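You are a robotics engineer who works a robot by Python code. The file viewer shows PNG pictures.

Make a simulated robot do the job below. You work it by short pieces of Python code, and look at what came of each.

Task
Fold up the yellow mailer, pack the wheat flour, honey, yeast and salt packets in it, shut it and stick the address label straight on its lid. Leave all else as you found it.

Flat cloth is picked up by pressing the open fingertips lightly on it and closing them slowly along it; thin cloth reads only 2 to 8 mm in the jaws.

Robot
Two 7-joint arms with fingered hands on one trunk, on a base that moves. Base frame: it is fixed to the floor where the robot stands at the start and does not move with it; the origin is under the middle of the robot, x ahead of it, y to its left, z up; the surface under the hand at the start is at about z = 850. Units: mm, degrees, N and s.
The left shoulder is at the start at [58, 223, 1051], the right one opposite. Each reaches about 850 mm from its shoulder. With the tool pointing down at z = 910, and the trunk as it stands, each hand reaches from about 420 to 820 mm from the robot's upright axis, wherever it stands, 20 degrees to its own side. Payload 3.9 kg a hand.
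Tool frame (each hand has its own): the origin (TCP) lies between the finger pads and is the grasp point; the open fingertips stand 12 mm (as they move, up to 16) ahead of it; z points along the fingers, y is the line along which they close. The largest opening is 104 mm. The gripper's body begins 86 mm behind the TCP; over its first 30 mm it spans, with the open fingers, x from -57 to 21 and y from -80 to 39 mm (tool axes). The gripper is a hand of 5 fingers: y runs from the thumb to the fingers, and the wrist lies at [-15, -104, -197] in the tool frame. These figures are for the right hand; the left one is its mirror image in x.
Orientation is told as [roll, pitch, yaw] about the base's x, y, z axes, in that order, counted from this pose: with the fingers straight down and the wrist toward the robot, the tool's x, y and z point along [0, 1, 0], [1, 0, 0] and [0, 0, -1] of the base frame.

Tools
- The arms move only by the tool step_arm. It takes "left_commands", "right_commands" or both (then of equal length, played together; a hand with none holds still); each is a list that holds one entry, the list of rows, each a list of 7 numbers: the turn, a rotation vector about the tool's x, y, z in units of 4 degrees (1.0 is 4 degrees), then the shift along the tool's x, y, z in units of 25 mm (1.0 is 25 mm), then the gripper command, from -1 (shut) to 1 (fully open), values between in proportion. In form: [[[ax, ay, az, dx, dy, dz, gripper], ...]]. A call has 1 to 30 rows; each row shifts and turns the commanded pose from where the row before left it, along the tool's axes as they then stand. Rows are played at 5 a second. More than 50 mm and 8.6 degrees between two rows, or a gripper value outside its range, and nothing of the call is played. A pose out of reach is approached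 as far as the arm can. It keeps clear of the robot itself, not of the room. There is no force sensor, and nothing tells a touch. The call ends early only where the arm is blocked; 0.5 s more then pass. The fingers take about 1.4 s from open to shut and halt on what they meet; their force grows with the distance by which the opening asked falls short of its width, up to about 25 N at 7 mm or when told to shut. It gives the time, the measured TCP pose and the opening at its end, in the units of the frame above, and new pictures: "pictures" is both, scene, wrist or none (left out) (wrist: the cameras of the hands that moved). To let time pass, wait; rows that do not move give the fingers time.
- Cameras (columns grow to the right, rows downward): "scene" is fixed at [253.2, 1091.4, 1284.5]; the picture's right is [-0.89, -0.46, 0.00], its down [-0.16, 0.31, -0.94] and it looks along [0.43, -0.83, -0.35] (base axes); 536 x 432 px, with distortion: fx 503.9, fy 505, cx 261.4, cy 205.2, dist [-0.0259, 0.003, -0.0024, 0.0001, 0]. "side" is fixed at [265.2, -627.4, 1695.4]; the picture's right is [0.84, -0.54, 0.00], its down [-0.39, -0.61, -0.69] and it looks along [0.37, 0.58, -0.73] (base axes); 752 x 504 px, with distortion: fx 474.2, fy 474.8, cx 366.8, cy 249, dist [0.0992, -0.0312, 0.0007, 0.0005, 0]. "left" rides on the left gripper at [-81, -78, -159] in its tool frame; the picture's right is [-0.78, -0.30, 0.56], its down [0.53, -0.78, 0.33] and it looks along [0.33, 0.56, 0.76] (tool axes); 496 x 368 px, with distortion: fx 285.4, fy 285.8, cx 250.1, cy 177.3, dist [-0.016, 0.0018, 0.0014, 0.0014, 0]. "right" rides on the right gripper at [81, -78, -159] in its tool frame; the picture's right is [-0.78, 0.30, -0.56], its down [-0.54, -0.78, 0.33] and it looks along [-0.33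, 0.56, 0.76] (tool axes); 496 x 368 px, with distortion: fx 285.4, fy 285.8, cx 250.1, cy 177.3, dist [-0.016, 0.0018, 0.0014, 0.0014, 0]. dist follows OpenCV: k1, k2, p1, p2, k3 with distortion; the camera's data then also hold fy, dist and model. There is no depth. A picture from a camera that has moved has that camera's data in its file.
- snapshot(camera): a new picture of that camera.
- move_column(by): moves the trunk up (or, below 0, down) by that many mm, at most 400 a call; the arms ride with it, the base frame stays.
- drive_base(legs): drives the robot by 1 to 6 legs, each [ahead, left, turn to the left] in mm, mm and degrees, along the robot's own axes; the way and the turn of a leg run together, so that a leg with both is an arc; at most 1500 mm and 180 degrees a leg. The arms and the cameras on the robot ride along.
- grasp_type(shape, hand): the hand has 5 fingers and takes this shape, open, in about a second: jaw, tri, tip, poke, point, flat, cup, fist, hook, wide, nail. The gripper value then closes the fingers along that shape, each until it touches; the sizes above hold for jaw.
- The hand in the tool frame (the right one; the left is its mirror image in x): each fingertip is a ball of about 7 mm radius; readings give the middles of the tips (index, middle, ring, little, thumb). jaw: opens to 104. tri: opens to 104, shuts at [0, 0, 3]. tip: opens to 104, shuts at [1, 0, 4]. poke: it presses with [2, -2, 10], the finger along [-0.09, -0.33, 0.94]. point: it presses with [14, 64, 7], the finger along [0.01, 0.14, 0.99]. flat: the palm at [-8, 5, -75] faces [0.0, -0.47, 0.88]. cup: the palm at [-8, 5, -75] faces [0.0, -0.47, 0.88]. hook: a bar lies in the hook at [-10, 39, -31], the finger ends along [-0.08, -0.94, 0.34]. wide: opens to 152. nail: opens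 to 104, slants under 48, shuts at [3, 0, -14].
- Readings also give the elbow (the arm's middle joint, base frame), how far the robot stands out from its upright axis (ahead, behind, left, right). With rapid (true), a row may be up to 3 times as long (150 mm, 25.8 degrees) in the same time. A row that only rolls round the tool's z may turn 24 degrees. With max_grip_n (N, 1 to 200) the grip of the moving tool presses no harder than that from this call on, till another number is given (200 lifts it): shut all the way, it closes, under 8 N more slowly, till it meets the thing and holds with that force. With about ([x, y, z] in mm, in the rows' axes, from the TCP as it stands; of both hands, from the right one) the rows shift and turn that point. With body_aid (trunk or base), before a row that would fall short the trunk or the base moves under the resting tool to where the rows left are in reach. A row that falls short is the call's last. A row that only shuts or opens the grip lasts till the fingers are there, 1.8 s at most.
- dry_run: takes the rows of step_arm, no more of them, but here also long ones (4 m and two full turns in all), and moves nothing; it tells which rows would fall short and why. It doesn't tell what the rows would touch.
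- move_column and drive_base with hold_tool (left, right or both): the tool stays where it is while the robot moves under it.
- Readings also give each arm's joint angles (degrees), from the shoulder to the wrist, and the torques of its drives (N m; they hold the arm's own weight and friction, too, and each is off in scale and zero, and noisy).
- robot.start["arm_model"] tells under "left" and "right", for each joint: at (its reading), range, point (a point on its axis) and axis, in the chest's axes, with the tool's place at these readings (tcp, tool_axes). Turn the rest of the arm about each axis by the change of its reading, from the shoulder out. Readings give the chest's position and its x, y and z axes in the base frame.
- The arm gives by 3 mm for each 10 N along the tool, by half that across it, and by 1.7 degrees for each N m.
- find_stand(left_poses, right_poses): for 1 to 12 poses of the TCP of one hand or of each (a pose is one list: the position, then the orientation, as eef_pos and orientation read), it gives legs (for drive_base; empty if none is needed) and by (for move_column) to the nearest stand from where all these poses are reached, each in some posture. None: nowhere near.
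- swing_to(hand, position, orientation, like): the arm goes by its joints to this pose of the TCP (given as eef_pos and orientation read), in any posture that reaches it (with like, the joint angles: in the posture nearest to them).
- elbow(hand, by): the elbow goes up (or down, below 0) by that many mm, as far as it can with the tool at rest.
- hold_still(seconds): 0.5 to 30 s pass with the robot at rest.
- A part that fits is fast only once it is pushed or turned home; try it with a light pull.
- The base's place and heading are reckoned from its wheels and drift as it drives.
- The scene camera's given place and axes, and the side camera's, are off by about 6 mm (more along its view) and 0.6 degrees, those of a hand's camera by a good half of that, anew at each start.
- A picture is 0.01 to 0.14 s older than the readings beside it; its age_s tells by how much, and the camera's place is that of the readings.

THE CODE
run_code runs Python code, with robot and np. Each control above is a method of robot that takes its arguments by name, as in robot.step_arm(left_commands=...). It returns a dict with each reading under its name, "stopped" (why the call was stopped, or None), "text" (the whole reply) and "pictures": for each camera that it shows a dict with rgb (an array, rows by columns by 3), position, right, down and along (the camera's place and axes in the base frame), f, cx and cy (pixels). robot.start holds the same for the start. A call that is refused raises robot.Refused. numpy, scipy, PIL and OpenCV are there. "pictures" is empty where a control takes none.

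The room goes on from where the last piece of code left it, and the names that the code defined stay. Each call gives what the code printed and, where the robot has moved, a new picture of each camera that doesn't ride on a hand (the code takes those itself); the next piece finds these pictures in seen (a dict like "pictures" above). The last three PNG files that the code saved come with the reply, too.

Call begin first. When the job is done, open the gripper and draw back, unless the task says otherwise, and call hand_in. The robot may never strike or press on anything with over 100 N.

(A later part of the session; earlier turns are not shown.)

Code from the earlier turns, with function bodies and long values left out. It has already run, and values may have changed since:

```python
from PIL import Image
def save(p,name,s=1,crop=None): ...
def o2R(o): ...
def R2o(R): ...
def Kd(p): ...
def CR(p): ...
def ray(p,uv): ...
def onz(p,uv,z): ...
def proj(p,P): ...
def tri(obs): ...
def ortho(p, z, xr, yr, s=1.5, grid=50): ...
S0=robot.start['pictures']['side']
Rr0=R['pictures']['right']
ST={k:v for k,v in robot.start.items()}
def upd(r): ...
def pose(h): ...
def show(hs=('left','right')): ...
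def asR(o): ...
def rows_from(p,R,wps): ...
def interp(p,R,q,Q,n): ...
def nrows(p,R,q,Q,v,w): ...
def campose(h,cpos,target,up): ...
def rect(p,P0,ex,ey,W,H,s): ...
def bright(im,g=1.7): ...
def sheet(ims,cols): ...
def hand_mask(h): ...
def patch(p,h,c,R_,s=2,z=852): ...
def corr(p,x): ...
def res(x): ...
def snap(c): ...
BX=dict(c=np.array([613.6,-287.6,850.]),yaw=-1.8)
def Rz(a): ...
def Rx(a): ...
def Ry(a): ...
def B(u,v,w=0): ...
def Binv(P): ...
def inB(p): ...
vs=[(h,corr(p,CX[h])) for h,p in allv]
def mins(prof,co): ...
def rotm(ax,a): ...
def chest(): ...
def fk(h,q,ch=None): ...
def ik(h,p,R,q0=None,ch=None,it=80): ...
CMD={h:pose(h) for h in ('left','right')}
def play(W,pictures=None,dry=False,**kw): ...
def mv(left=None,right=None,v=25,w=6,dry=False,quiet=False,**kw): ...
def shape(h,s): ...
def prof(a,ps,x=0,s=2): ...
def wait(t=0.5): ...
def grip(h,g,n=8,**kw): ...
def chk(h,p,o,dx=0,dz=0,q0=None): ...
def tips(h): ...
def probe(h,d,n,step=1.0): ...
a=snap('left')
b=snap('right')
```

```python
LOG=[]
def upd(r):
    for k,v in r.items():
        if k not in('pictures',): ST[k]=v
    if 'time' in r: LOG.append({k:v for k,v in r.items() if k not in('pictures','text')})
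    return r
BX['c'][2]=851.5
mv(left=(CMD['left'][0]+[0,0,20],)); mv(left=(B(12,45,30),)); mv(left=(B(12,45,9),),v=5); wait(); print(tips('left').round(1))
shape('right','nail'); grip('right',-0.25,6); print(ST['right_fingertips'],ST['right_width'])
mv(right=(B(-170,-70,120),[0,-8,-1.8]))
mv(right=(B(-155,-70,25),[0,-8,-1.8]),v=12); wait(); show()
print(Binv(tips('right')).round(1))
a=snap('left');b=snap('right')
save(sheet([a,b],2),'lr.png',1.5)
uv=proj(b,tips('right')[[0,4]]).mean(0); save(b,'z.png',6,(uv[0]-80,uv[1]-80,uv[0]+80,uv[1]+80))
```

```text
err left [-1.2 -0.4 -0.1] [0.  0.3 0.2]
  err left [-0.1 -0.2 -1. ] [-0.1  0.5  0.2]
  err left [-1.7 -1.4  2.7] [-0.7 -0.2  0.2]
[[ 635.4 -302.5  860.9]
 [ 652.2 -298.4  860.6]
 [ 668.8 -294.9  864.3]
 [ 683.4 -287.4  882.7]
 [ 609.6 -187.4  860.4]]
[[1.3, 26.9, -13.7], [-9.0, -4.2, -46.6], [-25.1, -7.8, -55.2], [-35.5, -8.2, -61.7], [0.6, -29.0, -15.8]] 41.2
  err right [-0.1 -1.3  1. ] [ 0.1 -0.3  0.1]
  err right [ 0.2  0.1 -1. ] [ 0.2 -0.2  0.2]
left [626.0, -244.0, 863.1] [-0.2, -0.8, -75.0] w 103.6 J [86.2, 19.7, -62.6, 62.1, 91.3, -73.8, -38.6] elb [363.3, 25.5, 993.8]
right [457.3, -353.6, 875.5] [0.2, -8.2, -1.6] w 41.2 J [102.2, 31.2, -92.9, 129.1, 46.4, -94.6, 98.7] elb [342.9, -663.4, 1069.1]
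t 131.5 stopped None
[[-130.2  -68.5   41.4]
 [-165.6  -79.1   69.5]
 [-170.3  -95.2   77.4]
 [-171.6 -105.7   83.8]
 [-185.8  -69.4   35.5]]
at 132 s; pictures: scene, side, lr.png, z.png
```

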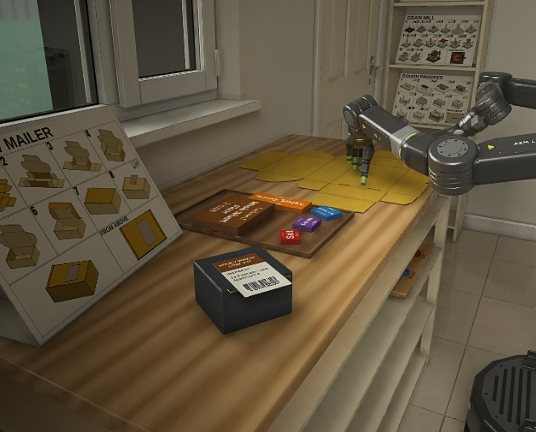

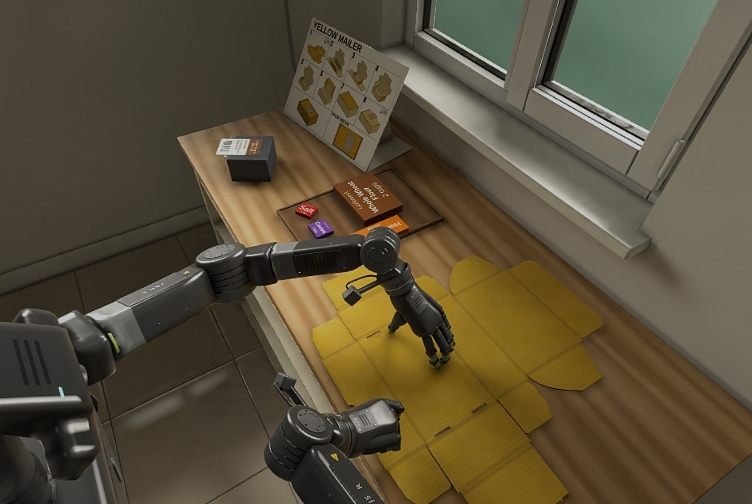

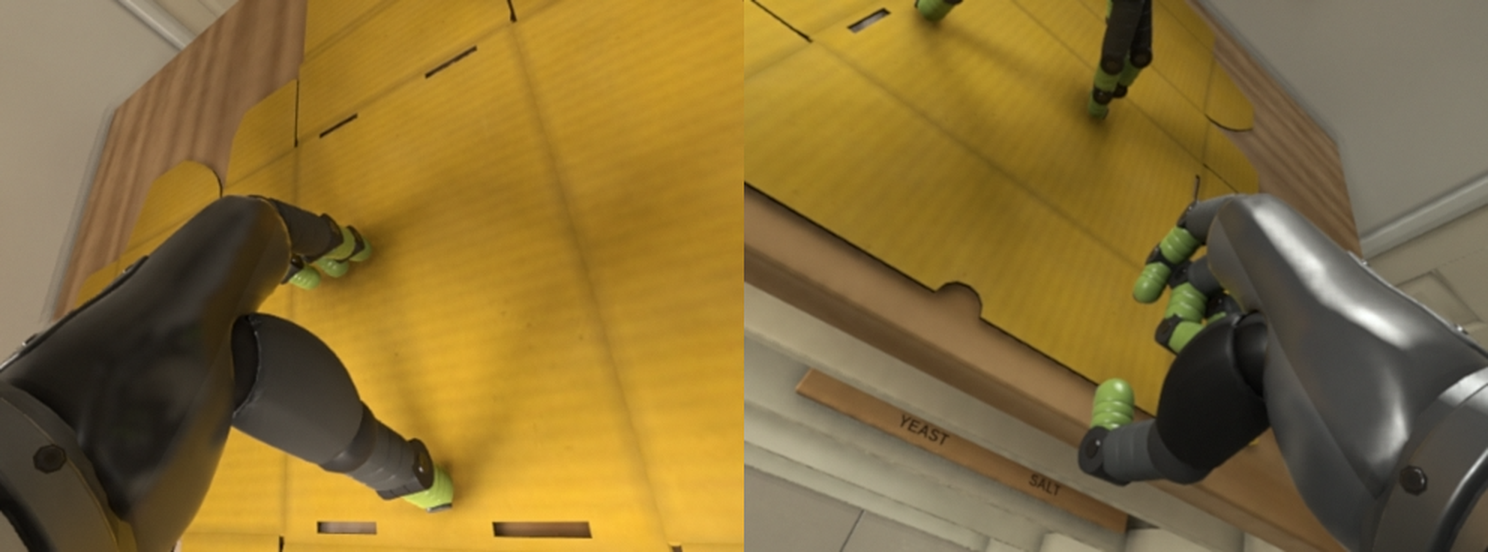

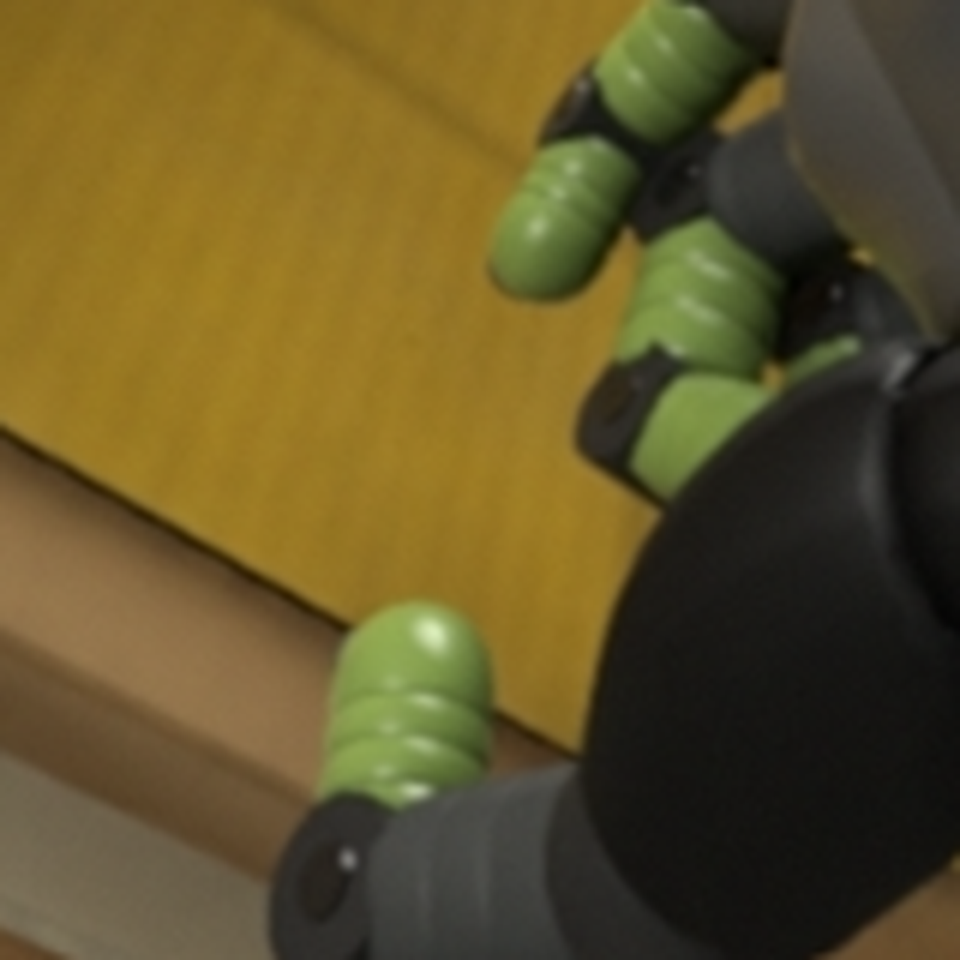

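```python
def tipat(h,i,P,o):
    R=asR(o); return (np.array(P,float)-R@np.array(ST[h+'_fingertips'][i]),R)
def BO(r=0,p=0,y=0): return Rz(BX['yaw'])@o2R([r,p,y])
mv(right=tipat('right',4,B(-172,-70,13),BO(0,-4,0)),v=8); wait()
probe('right',[0,0,-1],6,1.2)
print(Binv(tips('right')).round(1))
def zoom(p,P,name,r=80,s=6):
    uv=proj(p,P).mean(0); save(p,name,s,(uv[0]-r,uv[1]-r,uv[0]+r,uv[1]+r))
b=snap('right'); zoom(b,tips('right')[4],'z.png',60,7)
```

```text
err right [ 1.   0.  -0.8] [-0.1 -0.1  0.1]
[ 470.2 -354.7  849.6] err [ 0.8  0.8 -0.8] tipz [864.4 895.  903.3 909.8 862.4] [13.27, 0.22, 6.22, 1.25, -0.62, -0.17, -0.43]
[ 470.2 -354.7  848.4] err [0.8 0.8 0.2] tipz [864.2 894.8 903.1 909.6 862.2] [13.35, 0.0, 6.21, 1.13, -0.61, -0.14, -0.43]
[ 470.2 -354.7  847.2] err [ 0.7 -2.   0. ] tipz [862.8 893.4 901.7 908.2 860.8] [13.19, 0.71, 6.02, 1.4, -0.61, -0.12, -0.45]
[ 470.2 -354.7  846. ] err [ 0.4 -0.4  0.9] tipz [862.5 893.1 901.4 907.9 860.5] [13.42, 0.19, 6.17, 1.46, -0.63, -0.11, -0.4]
[ 470.2 -354.7  844.8] err [-0.3  1.5  0.5] tipz [860.9 891.5 899.8 906.3 858.9] [12.97, 0.44, 6.1, 1.45, -0.52, -0.07, -0.42]
[ 470.2 -354.7  843.6] err [0.  1.3 1.8] tipz [861.3 891.6 899.9 906.4 858.9] [11.48, 0.8, 4.63, 1.62, -0.03, -0.18, -0.46]
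[[-116.6  -67.8    9.8]
 [-149.7  -78.2   40.1]
 [-153.9  -94.3   48.4]
 [-154.8 -104.7   54.9]
 [-172.1  -68.7    7.4]]
at 140 s; pictures: scene, side, z.png
```

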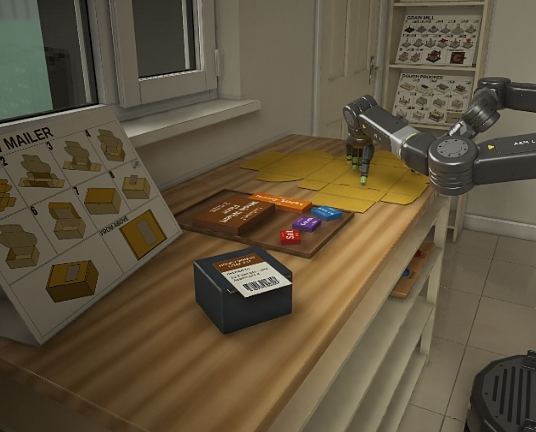

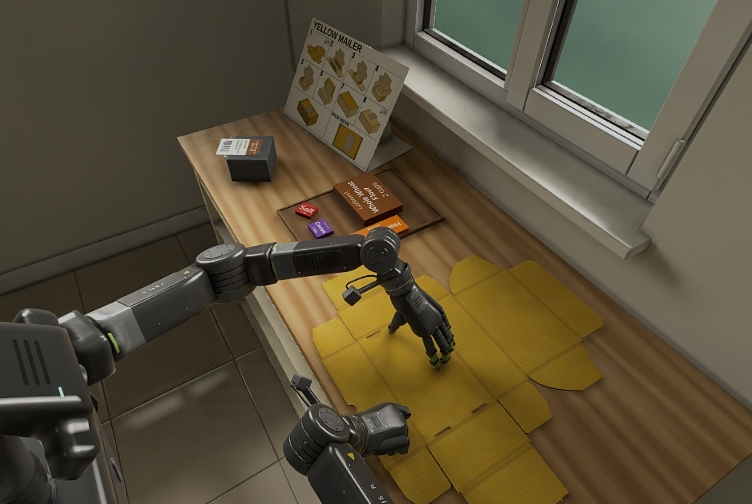

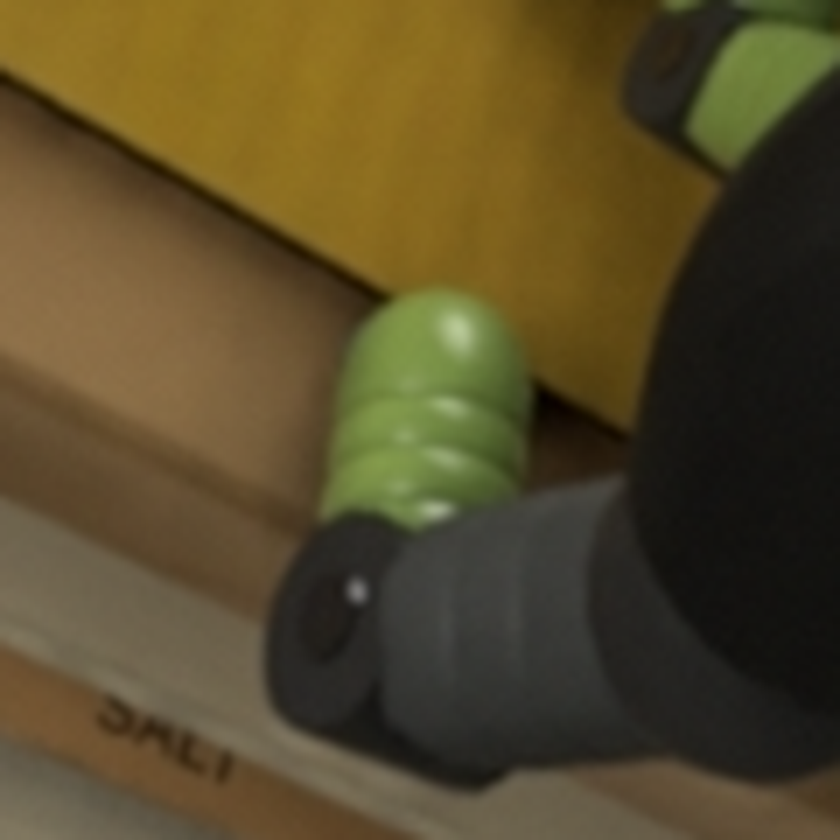

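```python
mv(right=tipat('right',4,B(-172,-69,6.3),BO(0,-8,0)),v=3,w=2); wait()
ims=[]
def crop(p,P,r=60,s=3):
    uv=proj(p,P).mean(0); return np.array(Image.fromarray(p['rgb']).crop((int(uv[0]-r),int(uv[1]-r),int(uv[0]+r),int(uv[1]+r))).resize((int(2*r*s),int(2*r*s)),Image.LANCZOS))
for i in range(5):
    mv(right=(CMD['right'][0]+Rz(-1.8)@[2,0,0],),quiet=True); wait()
    print(Binv(tips('right'))[[0,4]].round(1).tolist(),(pose('right')[0]-CMD['right'][0]).round(1),ST['right_fingertips'][4],ST['right_joint torques'])
    ims.append(crop(snap('right'),tips('right')[4],70,3))
save(sheet(ims,3),'z.png')
```

```text
err right [-0.1 -0.3  1.2] [-0.2  0.2  0.2]
[[-115.2, -70.2, 12.9], [-169.5, -69.8, 7.8]] [-1.2 -1.1  1.3] [1.0, -27.4, -15.7] [13.47, 1.31, 6.0, 0.66, -1.05, -0.17, -0.38]
[[-113.9, -70.4, 12.2], [-168.8, -69.1, 6.9]] [-1.9 -1.3  0.6] [2.0, -28.0, -15.6] [12.94, 1.21, 6.08, 0.58, -1.38, -0.01, -0.37]
[[-111.8, -69.4, 13.7], [-166.7, -68.2, 8.4]] [-1.8 -0.4  2.1] [2.0, -28.0, -15.6] [13.14, 0.57, 5.93, 0.05, -1.31, 0.18, -0.32]
[[-110.0, -68.3, 13.3], [-164.7, -64.3, 7.2]] [-2.   0.8  1.7] [4.6, -27.9, -14.7] [13.24, 0.48, 6.08, 0.27, -1.27, -0.27, -0.36]
[[-106.5, -69.1, 12.7], [-162.0, -66.2, 7.2]] [-0.5 -0.   1.1] [3.5, -28.6, -15.4] [13.23, 1.1, 5.75, -0.07, -1.1, -0.3, -0.44]
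at 147 s; pictures: scene, side, z.png
```

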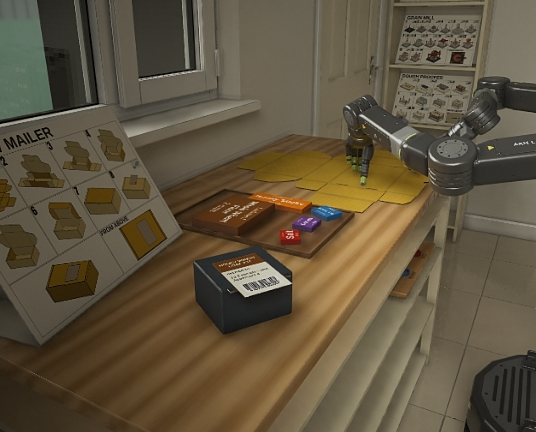

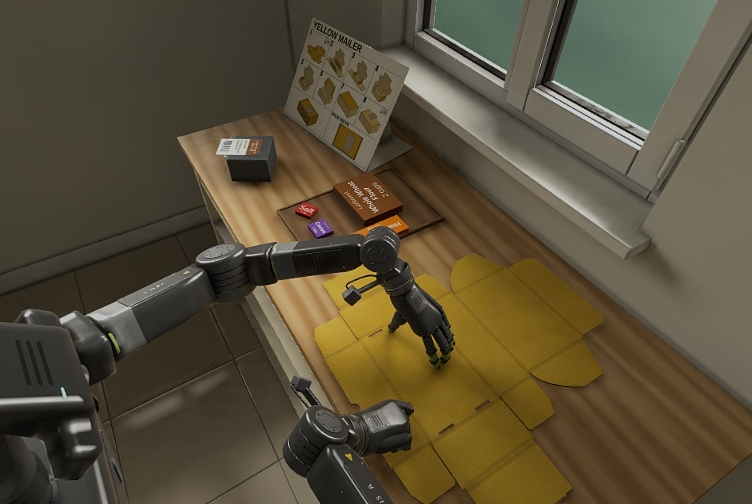

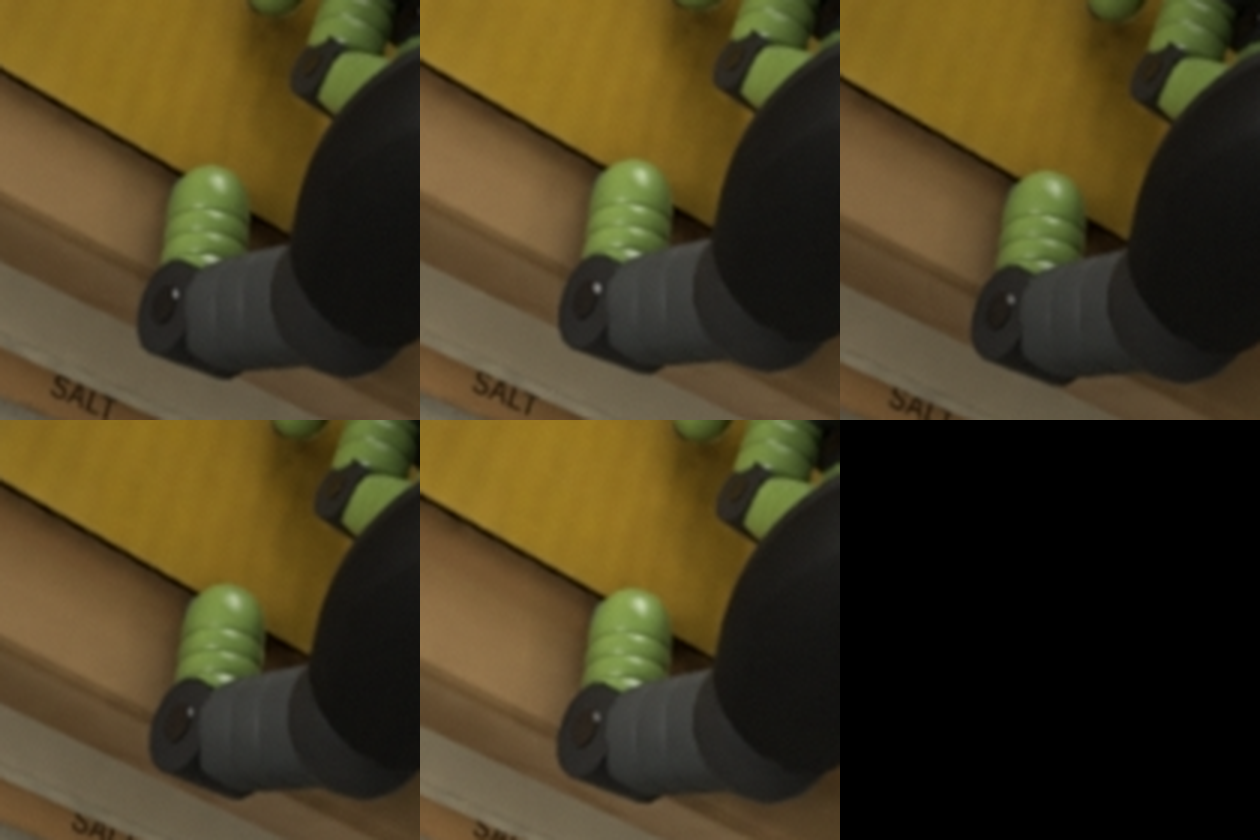

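```python
ims=[]
p0=CMD['right'][0].copy()
for dz,du in [(4,1),(9,2),(15,3.5),(22,5.5)]:
    mv(right=(p0+Rz(-1.8)@[du,0,dz],),v=2,quiet=True); wait()
    print(Binv(tips('right'))[[0,4]].round(1).tolist(),(pose('right')[0]-CMD['right'][0]).round(1),ST['right_fingertips'][4],ST['right_joint torques'])
    ims.append(crop(snap('right'),tips('right')[4],70,3))
save(sheet(ims,4),'z.png'); save(sheet([snap('left'),snap('right')],2),'lr.png',1.5)
```

```text
[[-104.6, -69.6, 14.6], [-158.7, -67.4, 10.3]] [ 0.4 -0.5 -1. ] [2.7, -27.1, -16.5] [14.12, 1.4, 6.73, 0.28, -1.48, -0.01, -0.33]
[[-104.2, -69.7, 21.2], [-158.9, -69.0, 15.1]] [-0.2 -0.7  0.6] [1.3, -27.9, -14.8] [12.96, 0.12, 6.2, 0.74, -0.64, -0.17, -0.42]
[[-102.0, -70.6, 25.3], [-156.7, -69.9, 19.2]] [ 0.5 -1.5 -1.3] [1.3, -27.9, -14.8] [13.31, 0.48, 6.33, 1.08, -0.65, -0.12, -0.43]
[[-100.3, -68.7, 34.1], [-155.0, -68.0, 28.0]] [0.2 0.3 0.5] [1.3, -27.9, -14.8] [13.23, 0.22, 6.13, 1.09, -0.7, -0.12, -0.43]
at 153 s; pictures: scene, side, z.png, lr.png
```

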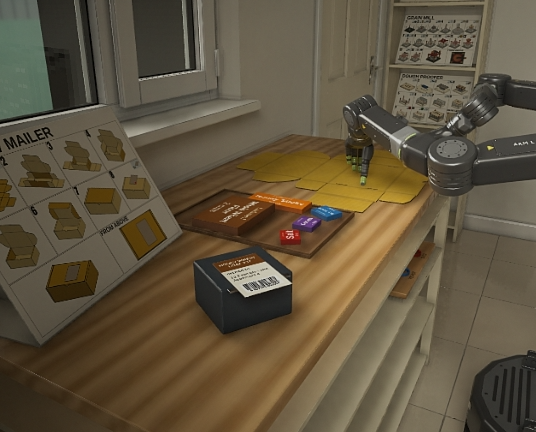

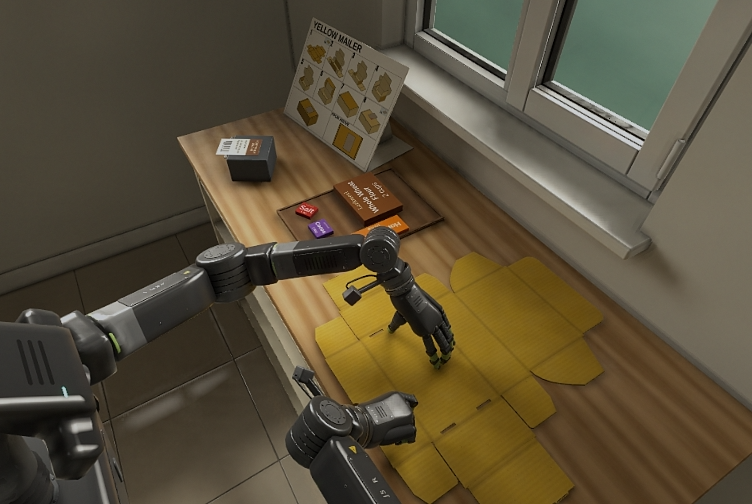

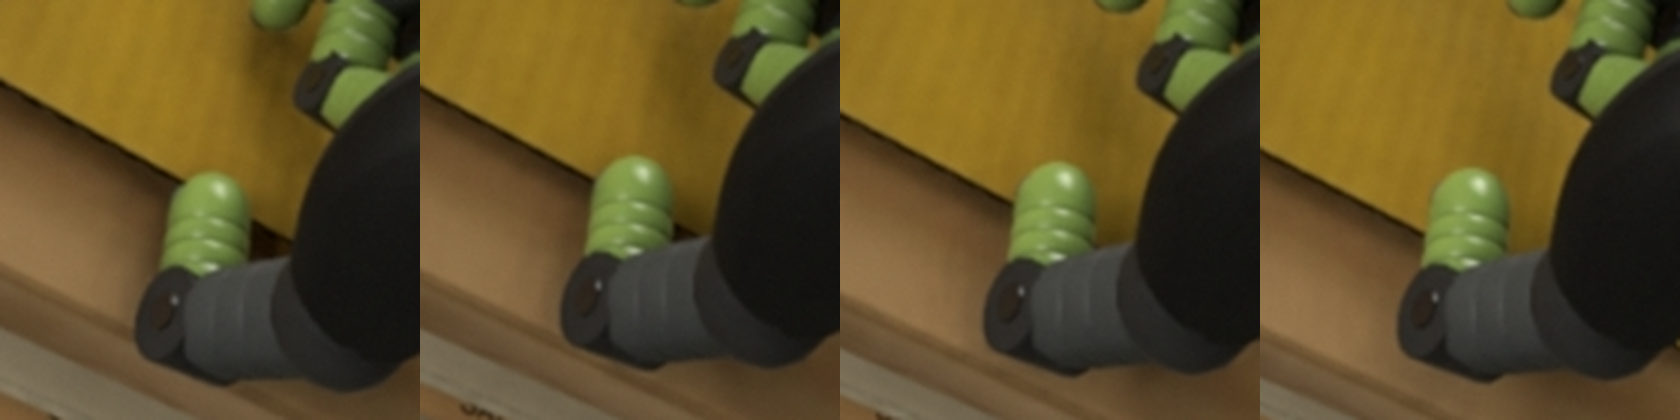

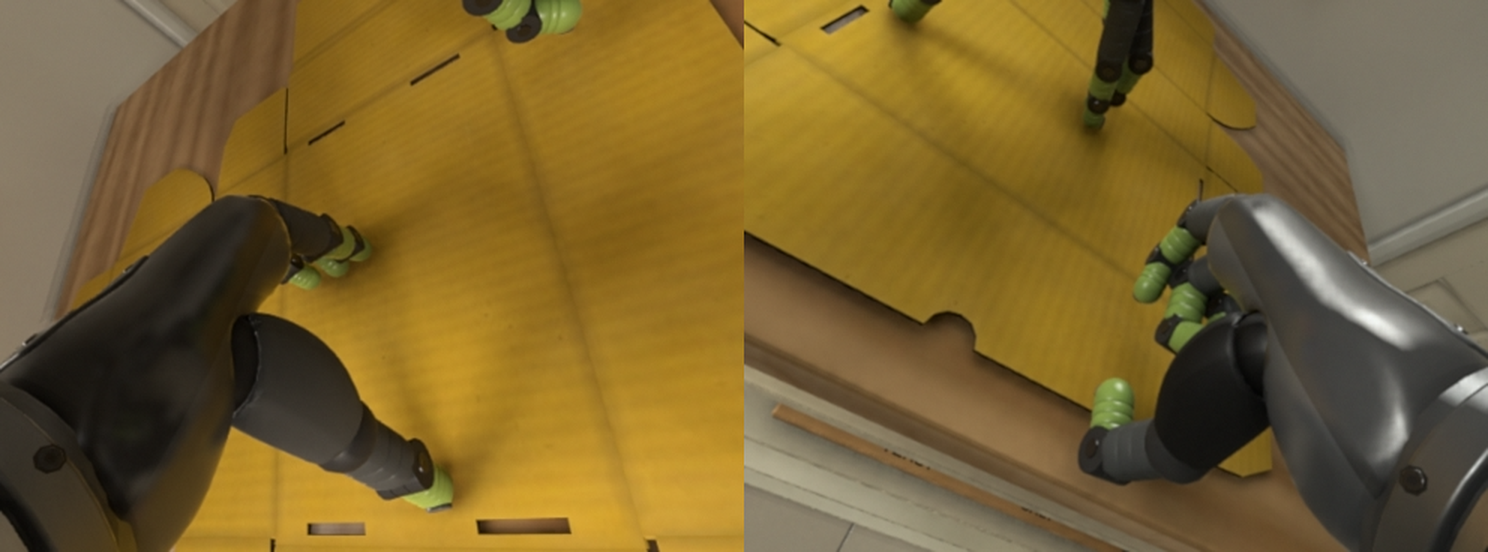

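```python
def force(h,tau,tau0,q,at=None):
    t,T,pts,axs=fk(h,q); 
    if at is not None: t=at
    J=np.cross(axs,(t-pts)/1000); w=1/np.array([.4,.4,.3,.25,.12,.08,.05])
    d=np.array(tau0)-np.array(tau); F=np.linalg.lstsq(J*w[:,None],d*w,rcond=None)[0]
    return F.round(1),(d-J@F).round(2)
for i,l in enumerate(LOG): print(i,l['time'],l['left_eef_pos'],l['left_joint torques'],l['right_eef_pos'],l['right_joint torques'])
print(force('left',[11.42,-1.14,1.92,2.74,0.46,-0.26,-0.07],LOG[0]['left_joint torques'],LOG[0]['left_joint angles']))
print(force('left',LOG[3]['left_joint torques'],LOG[1]['left_joint torques'],LOG[1]['left_joint angles']))
print(force('left',ST['left_joint torques'],LOG[1]['left_joint torques'],LOG[1]['left_joint angles']))
print(force('right',[13.23, 1.1, 5.75, -0.07, -1.1, -0.3, -0.44],ST['right_joint torques'],ST['right_joint angles']))
```

```text
0 118.3 [572.3, -312.8, 879.9] [15.05, 0.4, 4.97, 2.89, 0.43, 0.87, -0.02] [538.8, -522.2, 1051.1] [12.6, -0.4, 6.21, 0.6, 0.14, 0.74, -0.4]
1 119.6 [627.6, -244.2, 880.5] [16.83, 1.22, 4.23, 3.39, 0.43, 0.69, -0.02] [538.9, -522.2, 1050.9] [12.68, -0.03, 6.54, 0.63, 0.21, 0.71, -0.44]
2 121.1 [626.0, -245.4, 863.2] [12.98, 1.36, 2.33, 2.56, -0.01, 0.49, -0.07] [538.6, -521.9, 1050.9] [12.2, -1.14, 6.17, 0.28, 0.14, 0.7, -0.46]
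3 121.6 [626.2, -244.1, 862.8] [13.75, 0.55, 2.25, 2.11, -0.05, 0.36, -0.02] [538.6, -522.1, 1050.8] [13.13, -0.83, 6.48, 0.67, 0.15, 0.7, -0.4]
4 122.5 [626.1, -244.1, 863.2] [13.27, 1.06, 2.24, 2.24, -0.03, 0.4, -0.01] [538.5, -522.1, 1051.0] [12.63, -0.54, 6.39, 0.34, 0.17, 0.73, -0.39]
5 125.7 [625.8, -244.2, 863.0] [13.8, 0.2, 2.21, 1.88, -0.17, 0.59, 0.01] [538.3, -521.6, 1051.1] [12.56, -1.1, 6.36, 0.96, 0.11, 0.72, -0.41]
6 128.2 [625.9, -243.6, 862.9] [13.79, 1.73, 2.31, 2.36, -0.11, 0.37, 0.02] [442.1, -354.5, 972.5] [12.19, 0.65, 5.91, -0.76, -0.62, -0.01, -0.44]
7 131.0 [626.0, -244.0, 863.1] [13.38, 1.98, 2.1, 1.81, -0.22, 0.12, 0.02] [457.3, -353.6, 875.5] [12.35, 0.7, 5.93, 1.26, -0.66, -0.08, -0.44]
8 131.5 [626.0, -244.0, 863.1] [13.31, 1.78, 2.12, 1.58, -0.23, 0.1, -0.01] [457.3, -353.6, 875.5] [12.84, 0.76, 5.92, 0.95, -0.64, -0.16, -0.38]
9 132.7 [626.0, -244.0, 863.1] [13.28, 2.19, 2.09, 1.91, -0.23, 0.12, 0.02] [471.2, -354.7, 850.0] [12.83, 0.86, 5.93, 1.33, -0.73, -0.06, -0.4]
10 133.2 [626.0, -244.1, 863.1] [13.64, 1.61, 2.18, 1.86, -0.25, 0.07, -0.02] [471.0, -354.8, 850.0] [13.08, 0.72, 6.08, 1.1, -0.66, -0.11, -0.41]
11 133.8 [626.0, -244.1, 863.1] [13.34, 2.02, 2.17, 1.72, -0.25, 0.09, 0.01] [471.0, -354.0, 849.0] [13.13, 0.23, 5.79, 0.89, -0.71, -0.06, -0.37]
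12 134.3 [626.0, -244.1, 863.1] [13.44, 2.0, 2.05, 1.86, -0.25, 0.06, 0.01] [471.0, -353.9, 848.8] [13.27, 0.22, 6.22, 1.25, -0.62, -0.17, -0.43]
13 135.0 [626.0, -244.1, 863.1] [13.51, 1.97, 2.22, 1.78, -0.26, 0.08, -0.01] [471.4, -354.4, 848.5] [13.03, -0.23, 6.33, 1.66, -0.51, -0.18, -0.37]
14 135.5 [626.2, -244.5, 862.6] [12.62, 2.07, 1.96, 2.14, -0.22, 0.04, 0.01] [471.0, -353.9, 848.6] [13.35, 0.0, 6.21, 1.13, -0.61, -0.14, -0.43]
15 136.1 [626.1, -244.8, 862.4] [13.71, 1.61, 1.94, 1.76, -0.21, -0.07, -0.01] [471.0, -356.7, 847.4] [12.84, 0.8, 5.91, 1.63, -0.73, -0.03, -0.39]
16 136.6 [626.1, -244.8, 862.4] [13.47, 1.77, 2.03, 1.71, -0.22, -0.04, 0.05] [470.9, -356.7, 847.2] [13.19, 0.71, 6.02, 1.4, -0.61, -0.12, -0.45]
17 137.1 [626.0, -244.6, 862.4] [13.41, 1.76, 2.37, 1.74, -0.23, 0.06, -0.02] [470.6, -355.2, 847.0] [12.79, -0.1, 5.9, 0.84, -0.75, -0.09, -0.36]
18 137.6 [626.0, -244.6, 862.4] [13.31, 1.89, 2.24, 1.91, -0.22, 0.08, -0.01] [470.6, -355.1, 846.9] [13.42, 0.19, 6.17, 1.46, -0.63, -0.11, -0.4]
19 138.1 [626.0, -244.7, 862.4] [13.43, 1.64, 2.13, 1.53, -0.25, 0.07, -0.01] [470.0, -353.2, 845.3] [12.99, 0.07, 5.88, 1.64, -0.52, -0.05, -0.4]
20 138.6 [626.0, -244.7, 862.4] [13.62, 1.59, 2.13, 1.59, -0.26, 0.06, 0.01] [469.9, -353.2, 845.3] [12.97, 0.44, 6.1, 1.45, -0.52, -0.07, -0.42]
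21 139.1 [625.9, -244.7, 862.4] [13.52, 1.17, 2.23, 1.61, -0.21, -0.02, 0.01] [470.3, -353.4, 845.5] [11.36, 0.89, 4.32, 1.68, -0.1, -0.2, -0.42]
22 139.6 [626.2, -244.7, 862.4] [13.36, 2.08, 2.22, 1.88, -0.21, -0.08, 0.02] [470.2, -353.4, 845.4] [11.48, 0.8, 4.63, 1.62, -0.03, -0.18, -0.46]
23 140.5 [626.2, -244.8, 862.6] [13.35, 1.92, 2.09, 1.99, -0.17, -0.1, -0.03] [471.0, -354.1, 847.4] [12.77, -0.25, 5.56, 1.16, -0.44, 0.01, -0.45]
24 141.0 [626.0, -244.6, 862.8] [13.13, 1.64, 2.14, 1.67, -0.22, 0.04, -0.05] [470.3, -352.9, 847.4] [12.6, 0.19, 5.46, 1.14, -0.56, -0.35, -0.43]
25 141.5 [625.9, -244.6, 862.4] [13.55, 1.24, 2.2, 1.87, -0.19, 0.08, 0.04] [471.5, -355.0, 847.3] [13.51, 0.34, 6.07, 0.57, -1.08, -0.09, -0.45]
26 142.0 [626.2, -244.5, 862.4] [13.42, 1.17, 2.26, 2.02, -0.1, 0.0, 0.03] [471.9, -354.9, 847.5] [13.47, 1.31, 6.0, 0.66, -1.05, -0.17, -0.38]
27 142.5 [626.3, -244.3, 862.5] [13.32, 1.21, 2.12, 2.34, 0.04, -0.1, -0.01] [473.0, -354.9, 847.1] [13.06, 1.64, 6.05, 0.17, -1.04, -0.14, -0.39]
28 143.0 [626.6, -243.7, 863.4] [13.24, 1.2, 2.07, 2.88, 0.06, -0.19, 0.02] [473.2, -355.2, 846.8] [12.94, 1.21, 6.08, 0.58, -1.38, -0.01, -0.37]
29 143.6 [626.7, -243.4, 863.5] [13.16, -0.02, 1.96, 2.38, 0.19, -0.22, 0.01] [475.0, -354.4, 848.2] [13.17, 0.02, 6.19, -0.34, -1.23, 0.21, -0.34]
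30 144.1 [626.8, -243.3, 863.5] [12.87, 0.17, 1.98, 2.72, 0.21, -0.23, -0.04] [475.3, -354.3, 848.3] [13.14, 0.57, 5.93, 0.05, -1.31, 0.18, -0.32]
31 144.9 [627.0, -243.2, 863.6] [13.06, 0.04, 2.05, 2.54, 0.16, -0.25, -0.06] [476.7, -353.5, 848.0] [13.59, 1.18, 6.14, 0.16, -1.27, -0.09, -0.32]
32 145.4 [627.9, -243.9, 864.1] [13.53, 0.0, 2.2, 2.64, 0.19, -0.14, 0.01] [477.1, -353.2, 847.9] [13.24, 0.48, 6.08, 0.27, -1.27, -0.27, -0.36]
33 146.2 [627.9, -243.9, 864.3] [13.15, 0.16, 2.2, 2.8, 0.26, -0.15, -0.06] [480.5, -354.3, 847.2] [13.23, 0.7, 6.1, -0.35, -1.07, -0.24, -0.45]
34 146.7 [627.9, -243.8, 864.3] [13.5, -0.11, 2.18, 2.79, 0.21, -0.25, -0.01] [480.6, -354.1, 847.3] [13.23, 1.1, 5.75, -0.07, -1.1, -0.3, -0.44]
35 147.4 [628.2, -244.1, 864.3] [13.17, 0.74, 1.94, 2.93, 0.23, -0.25, 0.01] [482.9, -354.2, 849.1] [14.46, 1.39, 6.92, 0.57, -1.17, -0.27, -0.45]
36 147.9 [628.0, -244.2, 864.4] [13.44, 0.04, 2.17, 2.41, 0.27, -0.29, -0.01] [482.5, -354.6, 849.2] [14.12, 1.4, 6.73, 0.28, -1.48, -0.01, -0.33]
37 148.9 [626.8, -243.1, 864.3] [12.76, 0.57, 1.87, 2.2, 0.09, -0.19, -0.06] [482.5, -355.3, 855.9] [13.25, 0.89, 6.33, 1.24, -0.67, -0.11, -0.42]
38 149.4 [626.9, -243.2, 863.9] [13.05, 0.63, 1.94, 2.47, 0.04, -0.23, 0.01] [482.9, -354.8, 855.8] [12.96, 0.12, 6.2, 0.74, -0.64, -0.17, -0.42]
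39 150.6 [627.0, -243.7, 863.2] [13.42, 0.14, 2.11, 2.56, 0.19, -0.21, 0.03] [485.1, -355.7, 860.1] [13.45, 0.19, 6.24, 0.95, -0.64, -0.12, -0.39]
40 151.1 [627.0, -243.7, 863.2] [13.36, 0.52, 2.18, 2.96, 0.16, -0.22, -0.02] [485.1, -355.7, 859.9] [13.31, 0.48, 6.33, 1.08, -0.65, -0.12, -0.43]
41 152.4 [627.0, -243.7, 863.4] [13.08, 0.44, 1.96, 2.87, 0.13, -0.24, 0.02] [486.8, -354.0, 868.7] [13.17, -0.02, 6.41, 0.81, -0.7, -0.13, -0.43]
42 152.9 [627.0, -243.7, 863.4] [12.94, 0.54, 2.26, 2.67, 0.14, -0.23, -0.01] [486.8, -353.9, 868.7] [13.23, 0.22, 6.13, 1.09, -0.7, -0.12, -0.43]
(array([ 2.9, -0.1,  7.2]), array([-0.57,  1.25,  0.01,  0.11,  0.13,  0.09,  0.07]))
(array([-0.5,  0.5,  6.1]), array([-0.29,  0.66, -0.05,  0.55,  0.03,  0.03, -0.06]))
(array([ 2.2, -0.3,  6.1]), array([ 0.01,  0.71, -0.37,  0.28,  0.09,  0.05, -0.01]))
(array([-3.4,  0.6,  1.6]), array([-0.05, -0.1 ,  0.02, -0.01,  0.  , -0.01,  0.01]))
at 153 s; pictures: none, as the robot has not moved
```

```python
mv(left=(CMD['left'][0]+[0,0,60],),right=([500,-500,1020],[15,0,20]))
shape('left','flat'); wait(1); print(ST['left_fingertips'])
o=BO(0,0,-50)
mv(left=tipat('left',1,B(20,0,40),o)); mv(left=tipat('left',1,B(20,0,13),o),v=8); wait(); t0=ST['left_joint torques']
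for i in range(5):
    mv(left=(CMD['left'][0]+[0,0,-2],),quiet=True); wait()
    print(Binv(tips('left'))[:,2].round(1),(pose('left')[0]-CMD['left'][0]).round(1),force('left',ST['left_joint torques'],t0,ST['left_joint angles'],tips('left')[1])[0])
save(sheet([snap('left'),snap('right')],2),'lr.png',1.5)
```

```text
err left [-0.7 -1.1  0.9] [0.  0.3 0.2]
  err right [1.4 0.6 0.3] [ 0.2 -0.2  0. ]
[[-11.7, 96.4, -24.8], [11.1, 106.5, -19.6], [32.4, 96.8, -23.9], [55.7, 74.7, -35.8], [-42.4, 56.1, -47.1]]
  err left [-2.9 -0.9  0.7] [-0.2 -0.1 -0.2]
  err left [-0.9 -1.2  0.5] [-0.1  0.1  0.3]
[16.8 11.6 15.8 27.6 38.8] [-1.1 -0.3  0.6] [ 0.6 -0.3 -0.6]
[15.5 10.3 14.5 26.3 37.5] [-1.4  0.1  1.3] [ 0.5 -0.4 -0.4]
[13.2  8.  12.2 24.  35.2] [-1.4 -1.2  1. ] [ 0.7 -0.6 -0.4]
[10.2  5.6  9.2 20.9 32.1] [-1.8 -0.9 -0.2] [ 0.2 -0.2  0.7]
[11.6  6.7 10.7 22.2 33. ] [-2.4 -1.1  1.9] [ 0.2 -0.5  2.2]
at 167 s; pictures: scene, side, lr.png
```

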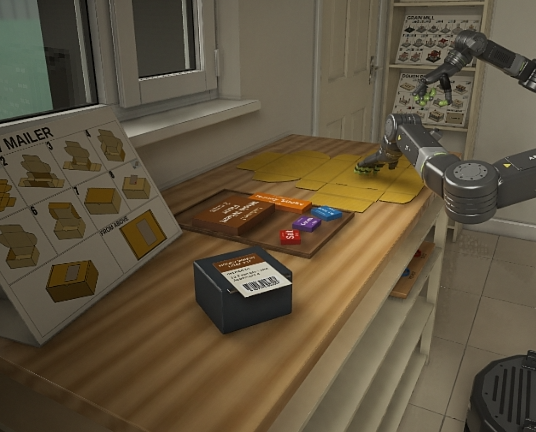

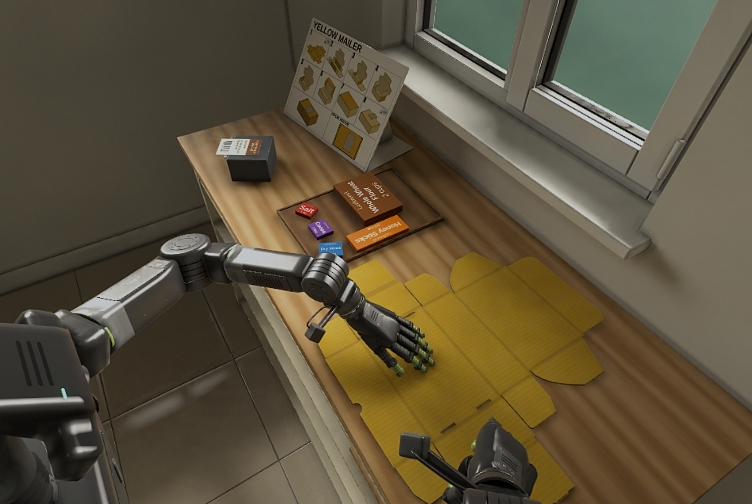

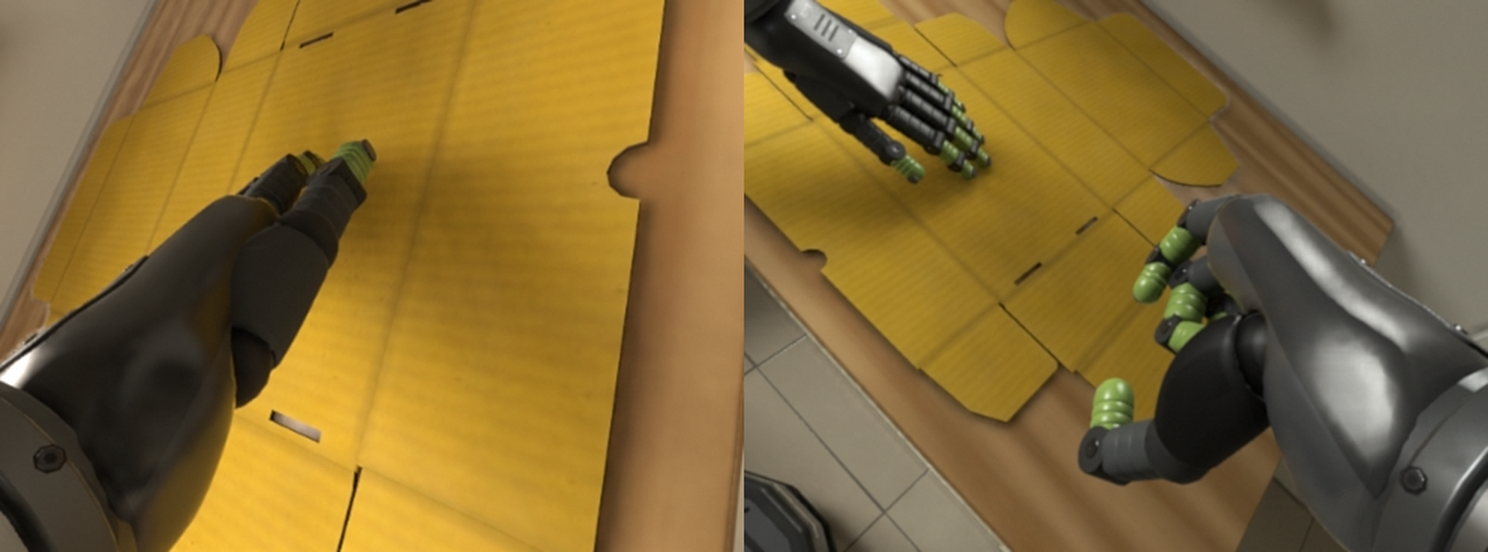

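```python
b0=snap('right')
mv(left=(CMD['left'][0]+[0,0,-3],),v=2); wait()
print(Binv(tips('left'))[:,2].round(1),force('left',ST['left_joint torques'],t0,ST['left_joint angles'],tips('left')[1])[0])
mv(left=(CMD['left'][0]+[-25,-5,0],),v=3); wait()
print(Binv(tips('left'))[:,2].round(1),force('left',ST['left_joint torques'],t0,ST['left_joint angles'],tips('left')[1])[0])
b=snap('right')
save(sheet([ortho(x,854,(400,850),(-620,-150),1.6) for x in (b0,b)],2),'o1.png')
```

```text
err left [-2.  -0.6  4. ] [-0.8 -0.6  0.2]
[11.4  6.8 10.5 21.9 32.4] [-0.2 -0.4  4.2]
  err left [1.7 0.6 3.8] [-0.9 -0.7  0.6]
[11.2  6.6 10.3 21.7 32.2] [ 3.4 -0.2  5.6]
at 171 s; pictures: scene, side, o1.png
```

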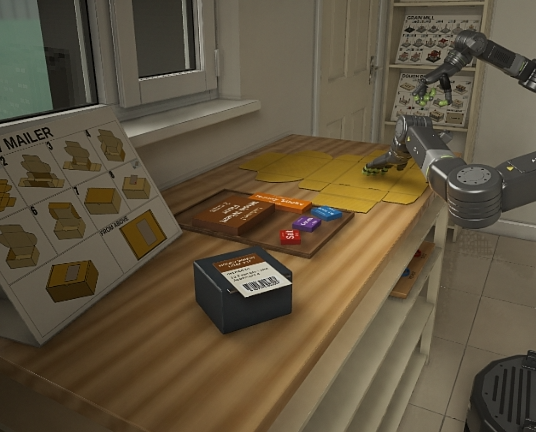

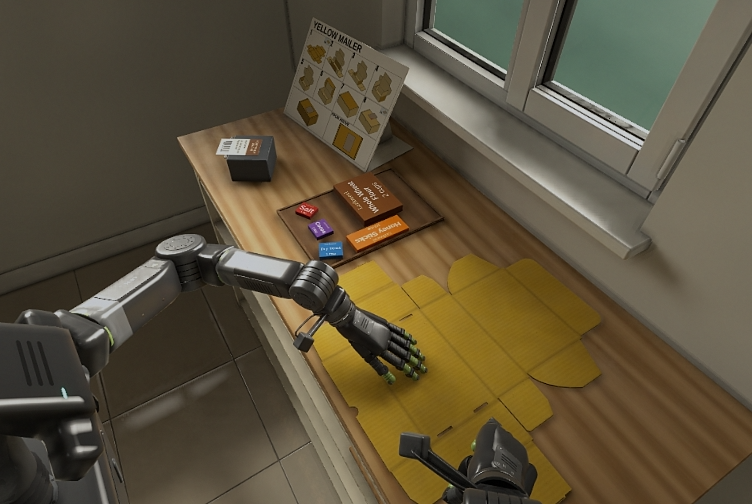

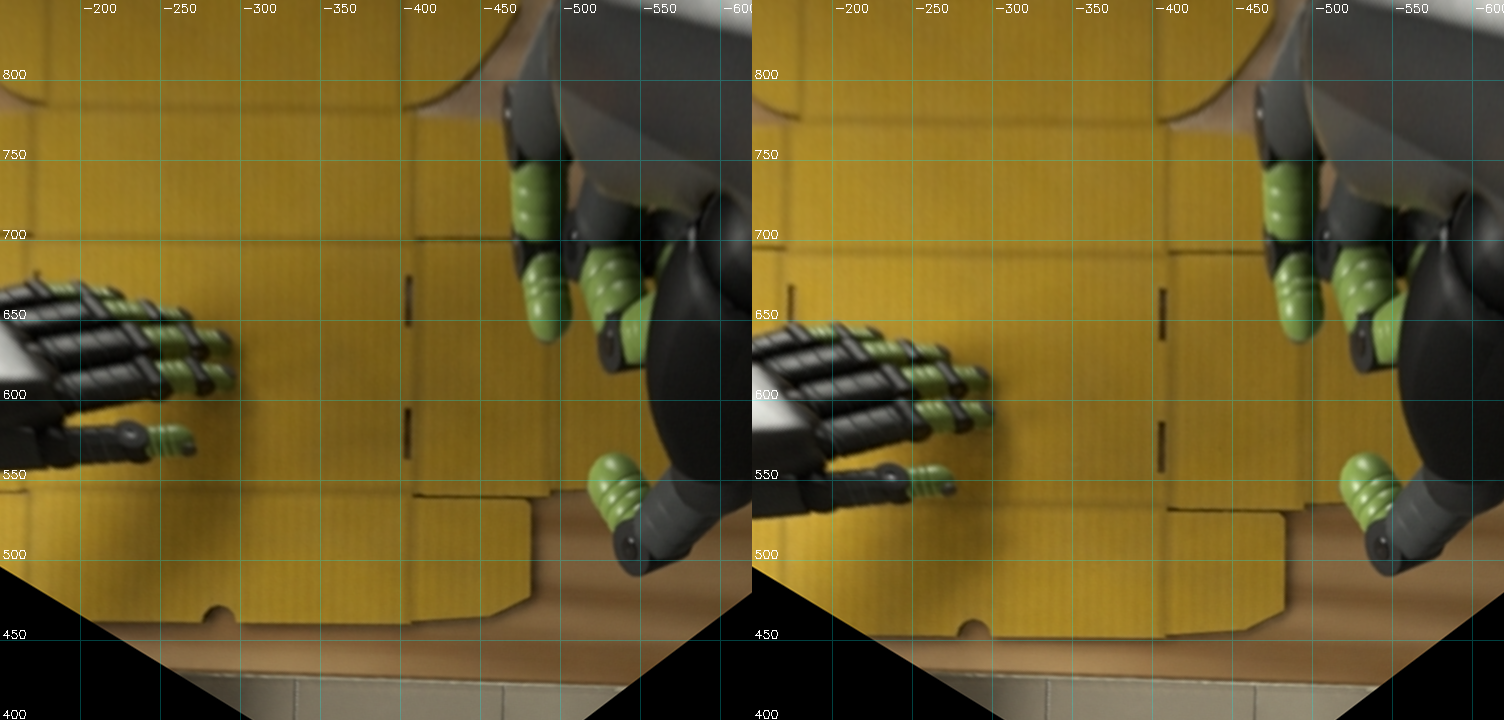

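```python
b0=b
mv(left=(CMD['left'][0]+[0,0,25],)); mv(left=tipat('left',1,B(35,20,20),o)); mv(left=tipat('left',1,B(35,20,-4),o),v=5); wait()
print(Binv(tips('left'))[:,2].round(1),force('left',ST['left_joint torques'],t0,ST['left_joint angles'],tips('left')[1])[0])
mv(left=(CMD['left'][0]+[-35,-25,0],),v=3); wait()
print(Binv(tips('left'))[:,2].round(1),force('left',ST['left_joint torques'],t0,ST['left_joint angles'],tips('left')[1])[0])
b=snap('right')
save(sheet([ortho(x,854,(380,850),(-620,-150),1.6) for x in (b0,b)],2),'o1.png')
```

```text
err left [-0.8 -1.2 -1. ] [-0.1  0.3  0.2]
  err left [-2.2 -0.8 -0.5] [-0.2  0.3  0.2]
  err left [-2.  -0.2  5. ] [-1.1 -0.9  0. ]
[ 8.   6.9  7.3 18.3 28.9] [ 1.2 -1.9  4.7]
  err left [-0.  -0.2  2.8] [-1.3 -0.9  0.6]
[ 9.4  6.   8.8 20.  30.5] [0.4 1.4 7.5]
at 179 s; pictures: scene, side, o1.png
```

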